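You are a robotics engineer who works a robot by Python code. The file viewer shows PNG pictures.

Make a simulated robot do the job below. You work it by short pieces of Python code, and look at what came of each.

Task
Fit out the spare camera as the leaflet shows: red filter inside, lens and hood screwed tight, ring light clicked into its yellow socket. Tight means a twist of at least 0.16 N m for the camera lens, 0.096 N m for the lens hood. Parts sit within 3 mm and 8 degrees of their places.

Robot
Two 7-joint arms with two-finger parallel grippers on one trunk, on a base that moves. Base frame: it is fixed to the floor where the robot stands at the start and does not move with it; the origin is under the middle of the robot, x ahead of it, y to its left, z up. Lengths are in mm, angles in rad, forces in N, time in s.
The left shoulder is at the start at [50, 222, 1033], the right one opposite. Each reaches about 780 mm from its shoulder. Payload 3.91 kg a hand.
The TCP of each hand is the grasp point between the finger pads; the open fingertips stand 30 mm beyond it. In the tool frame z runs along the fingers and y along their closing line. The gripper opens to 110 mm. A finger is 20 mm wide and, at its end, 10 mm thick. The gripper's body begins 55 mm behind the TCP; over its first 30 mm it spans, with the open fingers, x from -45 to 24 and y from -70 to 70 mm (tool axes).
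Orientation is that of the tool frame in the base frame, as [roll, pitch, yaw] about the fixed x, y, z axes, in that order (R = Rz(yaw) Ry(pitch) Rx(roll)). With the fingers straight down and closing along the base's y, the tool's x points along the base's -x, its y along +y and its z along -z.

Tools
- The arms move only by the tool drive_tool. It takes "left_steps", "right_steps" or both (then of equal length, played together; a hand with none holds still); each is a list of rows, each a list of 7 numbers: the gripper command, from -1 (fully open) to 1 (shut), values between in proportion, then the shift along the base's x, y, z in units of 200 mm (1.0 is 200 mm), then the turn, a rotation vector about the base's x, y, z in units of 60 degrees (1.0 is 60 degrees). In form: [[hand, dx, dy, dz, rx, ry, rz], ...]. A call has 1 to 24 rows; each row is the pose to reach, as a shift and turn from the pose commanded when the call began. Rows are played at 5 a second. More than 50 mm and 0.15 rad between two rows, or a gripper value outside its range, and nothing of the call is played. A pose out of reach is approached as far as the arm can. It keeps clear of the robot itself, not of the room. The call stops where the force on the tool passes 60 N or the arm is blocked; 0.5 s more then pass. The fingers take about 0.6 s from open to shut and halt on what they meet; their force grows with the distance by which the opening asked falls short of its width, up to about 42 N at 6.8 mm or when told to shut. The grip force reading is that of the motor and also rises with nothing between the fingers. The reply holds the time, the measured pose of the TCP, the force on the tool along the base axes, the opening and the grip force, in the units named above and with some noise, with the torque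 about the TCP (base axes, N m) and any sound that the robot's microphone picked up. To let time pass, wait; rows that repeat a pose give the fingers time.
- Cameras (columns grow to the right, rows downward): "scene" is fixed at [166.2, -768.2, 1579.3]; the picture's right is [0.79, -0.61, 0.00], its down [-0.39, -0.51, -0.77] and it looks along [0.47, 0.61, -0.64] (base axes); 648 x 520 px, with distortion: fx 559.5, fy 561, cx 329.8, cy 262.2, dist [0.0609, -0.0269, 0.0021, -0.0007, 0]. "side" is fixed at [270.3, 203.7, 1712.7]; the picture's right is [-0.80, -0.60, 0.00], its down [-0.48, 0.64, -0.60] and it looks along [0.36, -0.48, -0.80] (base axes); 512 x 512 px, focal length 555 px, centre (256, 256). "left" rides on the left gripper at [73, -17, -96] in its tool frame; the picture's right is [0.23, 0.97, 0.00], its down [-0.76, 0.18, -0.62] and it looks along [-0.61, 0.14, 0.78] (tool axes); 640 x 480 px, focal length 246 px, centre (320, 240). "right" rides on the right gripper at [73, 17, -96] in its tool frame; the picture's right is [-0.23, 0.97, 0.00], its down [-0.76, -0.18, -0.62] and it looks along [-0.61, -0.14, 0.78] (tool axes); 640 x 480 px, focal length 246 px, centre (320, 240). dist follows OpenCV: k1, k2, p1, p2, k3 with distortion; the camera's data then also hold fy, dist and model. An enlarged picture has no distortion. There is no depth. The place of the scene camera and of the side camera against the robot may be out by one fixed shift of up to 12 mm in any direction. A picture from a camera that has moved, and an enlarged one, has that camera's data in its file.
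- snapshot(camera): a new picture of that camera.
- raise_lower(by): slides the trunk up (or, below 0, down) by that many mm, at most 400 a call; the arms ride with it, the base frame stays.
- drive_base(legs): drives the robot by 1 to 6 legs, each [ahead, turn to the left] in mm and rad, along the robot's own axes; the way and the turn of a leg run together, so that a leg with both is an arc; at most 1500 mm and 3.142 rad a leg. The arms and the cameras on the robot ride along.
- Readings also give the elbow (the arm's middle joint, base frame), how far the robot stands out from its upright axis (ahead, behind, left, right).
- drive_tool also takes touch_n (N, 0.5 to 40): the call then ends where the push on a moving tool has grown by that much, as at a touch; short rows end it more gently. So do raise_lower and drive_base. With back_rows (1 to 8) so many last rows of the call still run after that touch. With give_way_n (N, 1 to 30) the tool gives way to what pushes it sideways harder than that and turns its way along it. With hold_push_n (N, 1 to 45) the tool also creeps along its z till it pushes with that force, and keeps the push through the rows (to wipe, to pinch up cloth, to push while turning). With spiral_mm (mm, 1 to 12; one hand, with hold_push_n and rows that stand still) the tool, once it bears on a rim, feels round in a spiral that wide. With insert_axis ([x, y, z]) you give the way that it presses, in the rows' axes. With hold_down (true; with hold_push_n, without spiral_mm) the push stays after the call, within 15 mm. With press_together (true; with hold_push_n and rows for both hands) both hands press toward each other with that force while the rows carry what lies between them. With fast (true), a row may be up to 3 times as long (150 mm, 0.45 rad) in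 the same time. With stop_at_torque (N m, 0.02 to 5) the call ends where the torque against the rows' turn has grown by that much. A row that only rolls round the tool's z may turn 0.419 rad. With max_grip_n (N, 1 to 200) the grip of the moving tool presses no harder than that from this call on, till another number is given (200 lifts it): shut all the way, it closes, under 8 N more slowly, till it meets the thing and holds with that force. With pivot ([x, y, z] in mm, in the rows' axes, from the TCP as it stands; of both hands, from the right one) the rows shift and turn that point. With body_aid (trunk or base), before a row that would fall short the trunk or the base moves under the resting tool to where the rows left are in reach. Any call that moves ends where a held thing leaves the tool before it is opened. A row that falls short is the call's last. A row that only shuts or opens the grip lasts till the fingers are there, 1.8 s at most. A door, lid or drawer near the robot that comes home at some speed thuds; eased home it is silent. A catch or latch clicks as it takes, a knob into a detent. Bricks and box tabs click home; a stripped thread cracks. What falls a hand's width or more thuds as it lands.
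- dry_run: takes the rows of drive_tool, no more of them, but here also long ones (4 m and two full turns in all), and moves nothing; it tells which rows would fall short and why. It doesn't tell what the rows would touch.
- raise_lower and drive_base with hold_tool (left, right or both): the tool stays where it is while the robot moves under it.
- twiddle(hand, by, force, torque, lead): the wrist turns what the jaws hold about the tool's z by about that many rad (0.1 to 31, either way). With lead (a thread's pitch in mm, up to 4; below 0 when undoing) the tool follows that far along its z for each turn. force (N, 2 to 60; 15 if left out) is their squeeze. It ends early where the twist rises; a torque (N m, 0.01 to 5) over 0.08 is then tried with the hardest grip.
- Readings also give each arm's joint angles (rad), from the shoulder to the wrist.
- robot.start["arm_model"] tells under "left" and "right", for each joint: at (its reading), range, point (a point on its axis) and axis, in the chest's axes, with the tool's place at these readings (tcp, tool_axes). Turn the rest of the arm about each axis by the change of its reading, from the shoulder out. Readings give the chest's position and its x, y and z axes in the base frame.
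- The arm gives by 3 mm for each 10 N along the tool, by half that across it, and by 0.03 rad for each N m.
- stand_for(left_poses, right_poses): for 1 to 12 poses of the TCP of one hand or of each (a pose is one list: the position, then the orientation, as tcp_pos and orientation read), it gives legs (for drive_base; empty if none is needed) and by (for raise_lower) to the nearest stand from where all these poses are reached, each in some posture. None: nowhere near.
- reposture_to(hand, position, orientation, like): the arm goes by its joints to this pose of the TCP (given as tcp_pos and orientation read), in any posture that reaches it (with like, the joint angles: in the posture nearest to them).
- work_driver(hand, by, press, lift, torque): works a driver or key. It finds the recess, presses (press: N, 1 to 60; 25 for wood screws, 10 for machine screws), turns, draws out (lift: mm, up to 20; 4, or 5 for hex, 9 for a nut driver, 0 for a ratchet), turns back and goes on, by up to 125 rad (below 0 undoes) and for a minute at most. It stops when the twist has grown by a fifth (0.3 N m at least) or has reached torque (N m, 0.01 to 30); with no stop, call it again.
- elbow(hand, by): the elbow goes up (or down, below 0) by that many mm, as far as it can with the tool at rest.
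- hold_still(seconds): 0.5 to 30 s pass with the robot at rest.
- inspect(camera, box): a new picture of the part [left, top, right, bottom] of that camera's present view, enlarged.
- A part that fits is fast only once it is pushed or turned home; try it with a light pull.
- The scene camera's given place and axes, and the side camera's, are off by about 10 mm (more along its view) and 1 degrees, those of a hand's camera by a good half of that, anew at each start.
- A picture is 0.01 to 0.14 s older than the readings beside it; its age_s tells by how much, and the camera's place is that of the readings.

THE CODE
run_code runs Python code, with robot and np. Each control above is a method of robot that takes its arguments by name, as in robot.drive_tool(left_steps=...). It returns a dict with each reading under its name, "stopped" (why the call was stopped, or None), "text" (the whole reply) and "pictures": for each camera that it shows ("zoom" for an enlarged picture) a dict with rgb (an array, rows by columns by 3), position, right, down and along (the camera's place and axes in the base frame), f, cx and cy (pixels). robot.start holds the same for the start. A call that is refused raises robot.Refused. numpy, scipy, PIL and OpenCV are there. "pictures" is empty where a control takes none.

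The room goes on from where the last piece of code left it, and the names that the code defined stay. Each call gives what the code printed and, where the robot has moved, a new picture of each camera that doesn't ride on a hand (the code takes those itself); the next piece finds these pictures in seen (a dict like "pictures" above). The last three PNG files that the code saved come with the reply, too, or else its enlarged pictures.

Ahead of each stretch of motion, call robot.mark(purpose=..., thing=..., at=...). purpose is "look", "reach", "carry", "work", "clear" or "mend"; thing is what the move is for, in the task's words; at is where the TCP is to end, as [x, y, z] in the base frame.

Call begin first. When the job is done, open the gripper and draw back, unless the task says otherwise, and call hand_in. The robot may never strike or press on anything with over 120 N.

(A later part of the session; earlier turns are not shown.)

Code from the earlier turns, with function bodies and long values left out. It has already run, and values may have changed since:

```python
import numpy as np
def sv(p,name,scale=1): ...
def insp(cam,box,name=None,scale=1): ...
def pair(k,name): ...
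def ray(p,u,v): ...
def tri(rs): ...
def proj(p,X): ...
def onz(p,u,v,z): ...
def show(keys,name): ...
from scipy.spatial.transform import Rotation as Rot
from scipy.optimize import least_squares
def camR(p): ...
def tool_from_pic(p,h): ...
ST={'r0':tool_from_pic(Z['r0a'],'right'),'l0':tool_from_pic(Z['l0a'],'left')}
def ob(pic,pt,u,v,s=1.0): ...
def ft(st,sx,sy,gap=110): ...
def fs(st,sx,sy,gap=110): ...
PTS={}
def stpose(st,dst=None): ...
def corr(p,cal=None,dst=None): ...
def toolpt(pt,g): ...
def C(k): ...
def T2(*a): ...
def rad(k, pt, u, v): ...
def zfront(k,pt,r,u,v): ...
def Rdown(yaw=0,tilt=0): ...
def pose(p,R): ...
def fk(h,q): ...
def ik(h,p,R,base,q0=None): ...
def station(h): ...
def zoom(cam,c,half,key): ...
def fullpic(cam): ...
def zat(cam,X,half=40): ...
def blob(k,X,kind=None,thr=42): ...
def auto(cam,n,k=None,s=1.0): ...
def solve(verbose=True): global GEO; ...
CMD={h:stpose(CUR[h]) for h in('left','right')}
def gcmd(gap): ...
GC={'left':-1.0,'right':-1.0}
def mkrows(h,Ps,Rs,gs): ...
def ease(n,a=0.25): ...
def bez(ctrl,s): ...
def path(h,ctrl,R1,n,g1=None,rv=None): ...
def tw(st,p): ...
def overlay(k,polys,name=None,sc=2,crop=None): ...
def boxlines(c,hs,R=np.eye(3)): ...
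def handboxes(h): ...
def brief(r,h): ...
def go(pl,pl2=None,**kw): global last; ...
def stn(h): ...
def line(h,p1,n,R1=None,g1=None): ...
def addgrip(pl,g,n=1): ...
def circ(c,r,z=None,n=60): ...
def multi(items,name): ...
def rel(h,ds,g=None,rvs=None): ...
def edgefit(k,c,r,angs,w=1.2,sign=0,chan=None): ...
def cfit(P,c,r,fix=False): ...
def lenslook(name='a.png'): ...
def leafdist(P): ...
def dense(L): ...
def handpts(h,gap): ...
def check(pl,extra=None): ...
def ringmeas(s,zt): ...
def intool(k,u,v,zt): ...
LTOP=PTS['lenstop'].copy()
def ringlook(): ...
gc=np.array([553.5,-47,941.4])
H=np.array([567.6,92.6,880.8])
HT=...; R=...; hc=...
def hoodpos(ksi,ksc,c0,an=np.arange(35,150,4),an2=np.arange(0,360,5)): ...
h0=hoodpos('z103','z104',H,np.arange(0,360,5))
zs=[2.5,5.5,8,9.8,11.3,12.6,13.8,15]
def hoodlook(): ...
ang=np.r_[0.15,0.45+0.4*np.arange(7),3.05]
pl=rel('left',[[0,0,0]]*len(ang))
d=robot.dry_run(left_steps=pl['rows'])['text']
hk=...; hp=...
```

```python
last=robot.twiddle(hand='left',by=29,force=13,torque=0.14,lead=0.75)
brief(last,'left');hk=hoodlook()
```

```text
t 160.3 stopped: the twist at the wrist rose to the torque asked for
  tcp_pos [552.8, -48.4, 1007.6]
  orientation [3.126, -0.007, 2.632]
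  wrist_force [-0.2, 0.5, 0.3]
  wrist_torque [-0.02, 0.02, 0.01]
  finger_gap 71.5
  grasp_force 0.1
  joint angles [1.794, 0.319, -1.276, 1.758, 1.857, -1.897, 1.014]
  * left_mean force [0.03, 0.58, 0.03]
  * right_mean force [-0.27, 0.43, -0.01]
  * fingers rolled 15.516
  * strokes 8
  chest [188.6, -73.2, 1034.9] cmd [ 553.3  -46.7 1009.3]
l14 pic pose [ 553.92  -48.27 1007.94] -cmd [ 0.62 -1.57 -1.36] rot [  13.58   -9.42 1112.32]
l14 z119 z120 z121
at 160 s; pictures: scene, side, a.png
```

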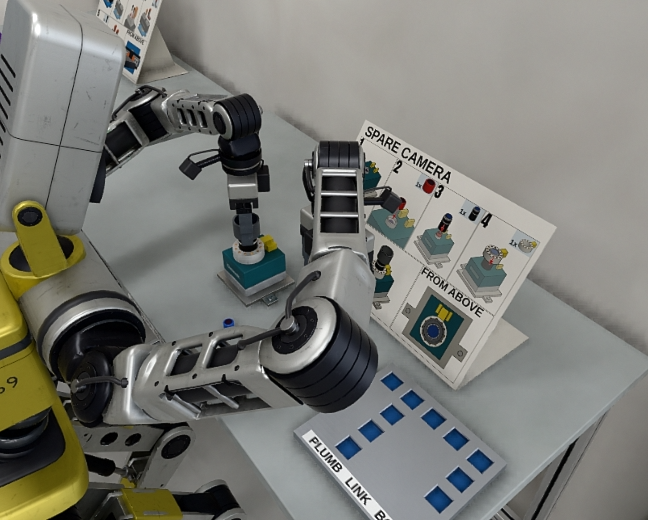

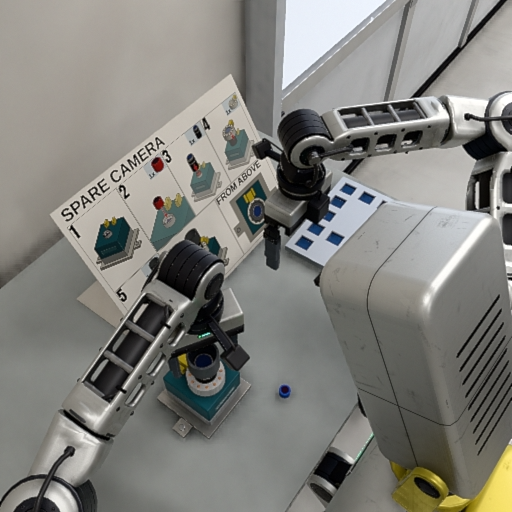

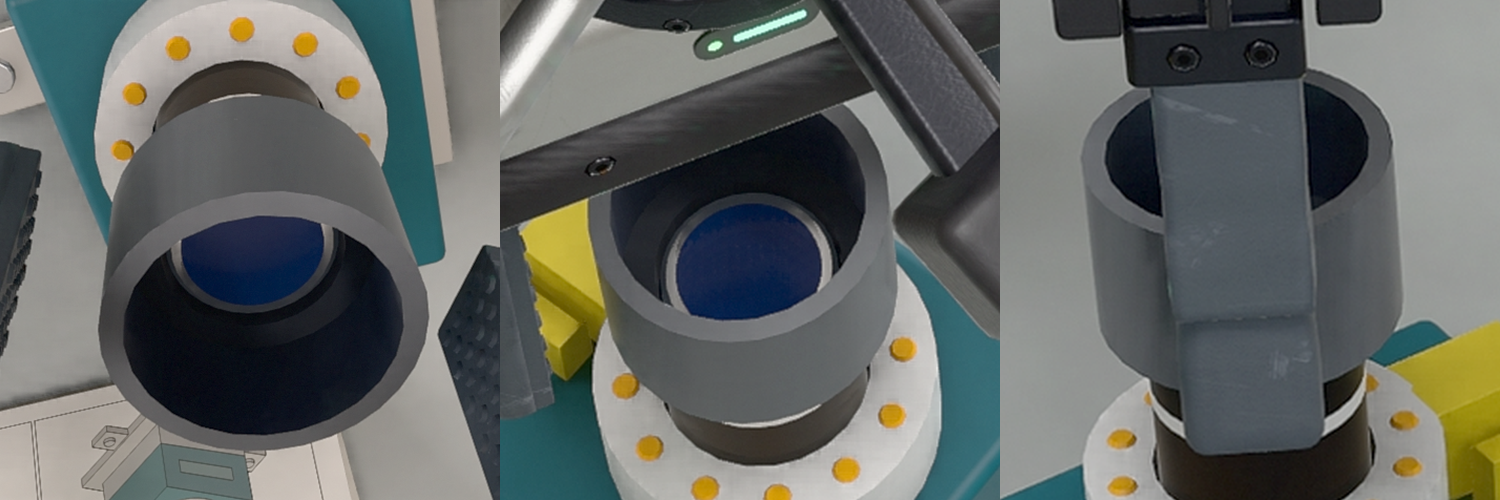

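```python
c0=np.array([553.5,-47,1001.2])
hp=hoodpos('z120','z121',c0,np.arange(70,260,4),np.r_[np.arange(105,200,4),np.arange(-85,25,4)]);print('hood top',hp)
def fitzr(items,c,r,z0,chan,w=1.0):
    out=[]
    for k,an in items:
        P=edgefit(k,[c[0],c[1],z0],r,an,w,chan=chan);out+=[ray(C(k),*uv) for uv in proj(C(k),P)]
    def f(x): return [np.linalg.norm((o+d*(x[0]-o[2])/d[2])[:2]-c[:2])-x[1] for o,d in out]
    s=least_squares(f,[z0,r],loss='cauchy',f_scale=.1);return s.x,np.median(np.abs(s.fun))
Hc=h0[0]
print('hood outer top (table)',fitzr([('z104',np.arange(-20,140,4))],Hc,24,881,[1,1,1]))
print('hood bottom (table)',fitzr([('z103',np.arange(80,240,4)),('z104',np.arange(165,250,4))],Hc,24,851.3,[1,1,1]))
for k in('z92','z77','z78'):
    pass
Lc=LTOP
polys=[(circ(Lc,17,z),col) for z,col in((969,'red'),(970,'lime'))]+[(circ(Lc,14.3,z),col) for z,col in((970.3,'cyan'),(971.5,'yellow'))]
multi([('z77',[],4,Lc+[0,0,-5]),('z77',polys,4,Lc+[0,0,-5]),('z78',polys,3.4,Lc+[0,0,-5])],'a.png')
```

```text
(array([553.51, -46.96,  20.28]), np.float64(0.05974728689561282)) (array([553.37, -47.08,  20.28]), np.float64(0.04730482459571839))
hood top (array([ 553.48,  -46.97, 1001.13]), [0.1, 0.1])
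hood outer top (table) (array([881.12,  23.81]), np.float64(0.09863806965105049))
hood bottom (table) (array([850.84,  23.71]), np.float64(0.07237751371096834))
at 160 s; pictures: a.png
```

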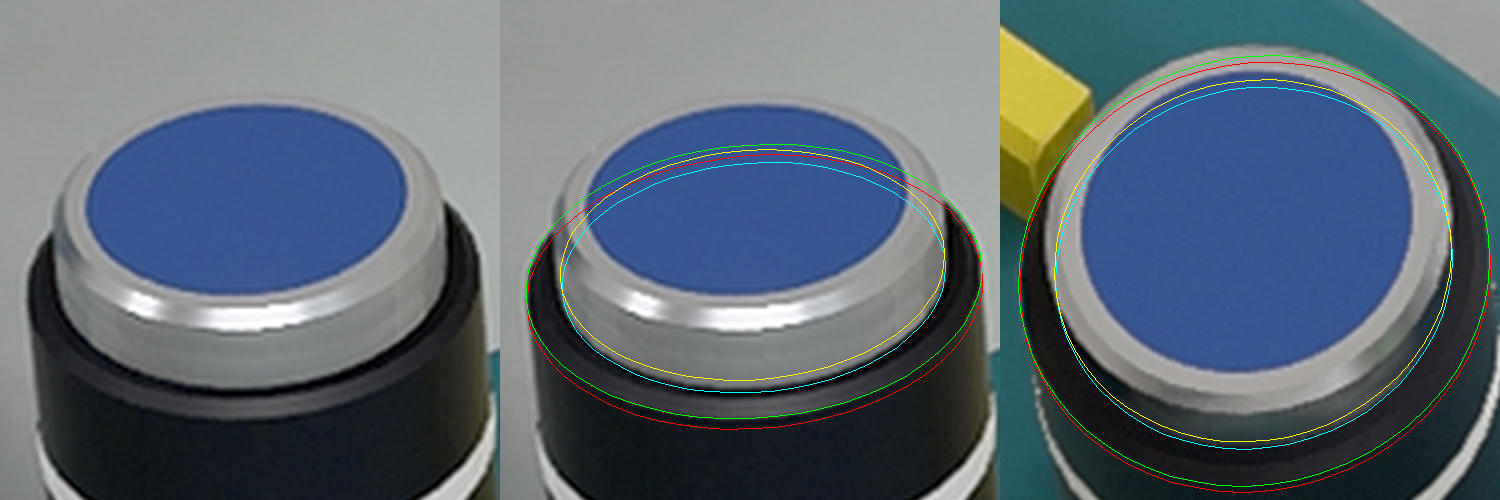

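```python
CMD['left']=(np.array([553.4,-48.3,1007.8]),ST['l14'][1]);p0=CMD['left'][0];GC['left']=gcmd(71.5)
pl=path('left',[p0+[0,0,60],p0+[0,10,80],[520,130,1090]],CMD['left'][1],9,-1)
if check(pl):
    robot.mark(purpose="clear",thing="lens hood",at=[520,130,1090])
    go(pl)
    k2=zat('side',[560,-47,965]);k3=zat('scene',[560,-47,960]);show([k2,k3],'a.png')
    print('hood',hoodpos(k2,k3,c0,np.arange(0,360,5)))
    for kk,an in((k2,np.arange(90,220,4)),(k3,np.arange(180,300,4))): print('ring',cfit(edgefit(kk,gc,28.8,an,1.5,chan=[-1,-1,-1]),gc,28.8))
    kb=zat('side',PTS['blue']);print('blue',blob(kb,PTS['blue'])[1]-PTS['blue'])
    kl=zat('side',PTS['lfTL']);kr=zat('scene',PTS['lfTR'])
    multi([(kl,[(circ(PTS['lfTL'],3),'red')],2,PTS['lfTL']),(kr,[(circ(PTS['lfTR'],3),'red')],2,PTS['lfTR'])],'b.png')
```

```text
max step 33.21746019097094 0.0
[ 553.  -48. 1017.] 79 leaflet 144
[ 553.  -46. 1040.] 87 leaflet 156
[ 550.  -28. 1067.] 95 leaflet 176
[ 545.    2. 1079.] 102 leaflet 198
[ 539.   34. 1085.] 110 leaflet 219
[ 533.   66. 1088.] 110 leaflet 239
[ 526.   98. 1089.] 110 leaflet 258
[ 522.  121. 1090.] 110 leaflet 272
[ 520.  130. 1090.] 110 leaflet 277
every row is in reach
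t 162.5 stopped: None
  tcp_pos [518.6, 130.7, 1088.7]
  orientation [3.127, -0.006, 2.633]
  wrist_force [0.2, 0.2, 0.5]
  wrist_torque [-0.03, 0.03, 0.0]
  finger_gap 109.7
  grasp_force 0.1
  joint angles [2.344, 0.885, -1.635, 1.909, 2.22, -1.908, 0.614]
  * left joints allow a turn about the tool's z of [3.665, -2.618]
  chest [188.6, -73.1, 1035.2] cmd [ 520.  130. 1090.]
(array([553.51, -46.96,  20.28]), np.float64(0.060382234131170165)) (array([553.42, -47.06,  20.28]), np.float64(0.046613891533336727))
hood (array([ 553.5 ,  -46.97, 1001.14]), [0.0, 0.0])
ring (array([553.6 , -47.13,  29.11]), np.float64(0.05211661193981243))
ring (array([554.01, -47.36,  29.69]), np.float64(0.12787497323187935))
blue [ 0.03 -0.03  0.  ]
at 163 s; pictures: scene, side, a.png, b.png
```

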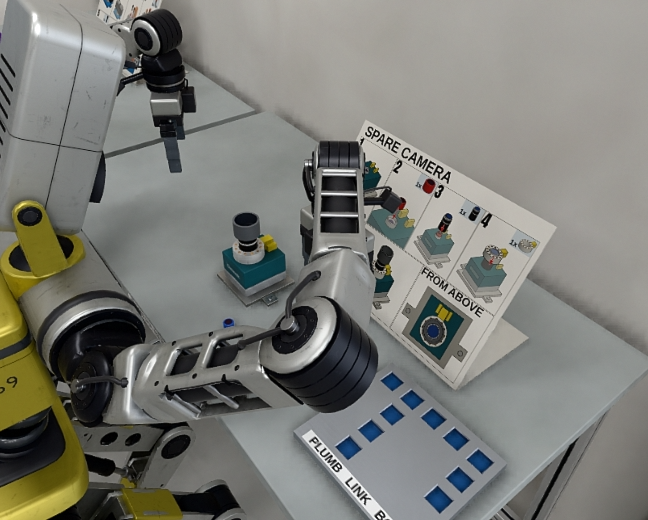

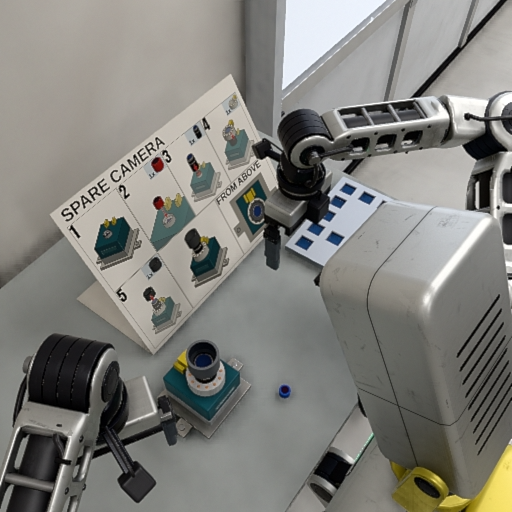

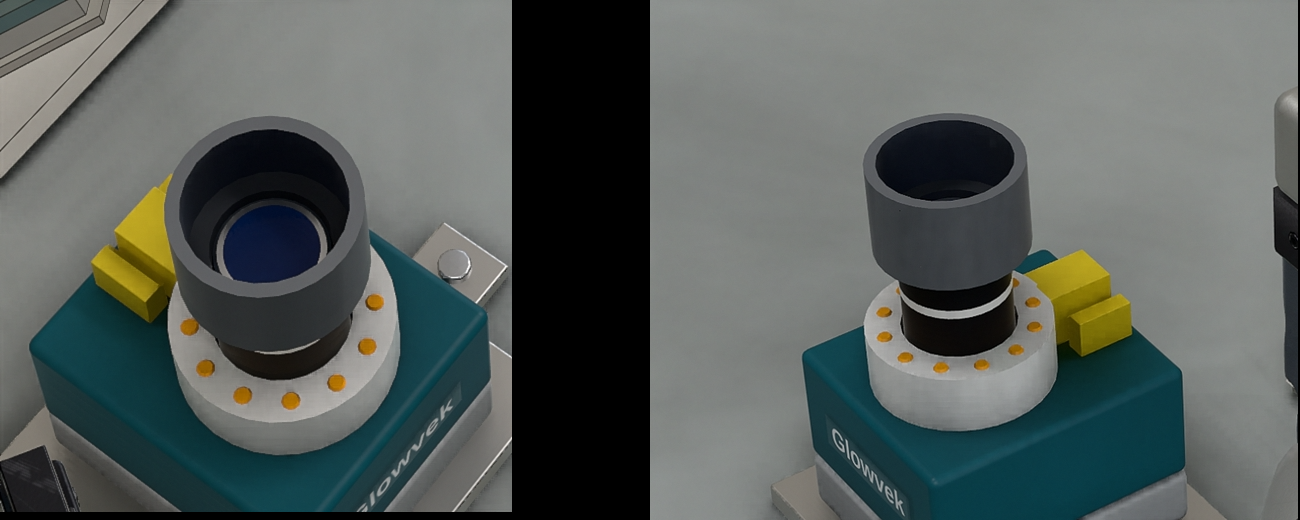

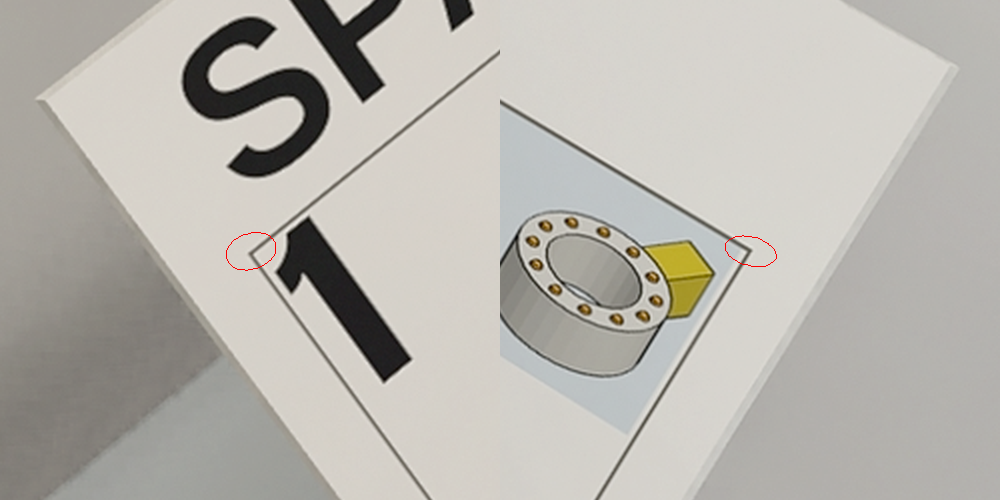

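Request:
hand_in()

```text
Handed in.
```

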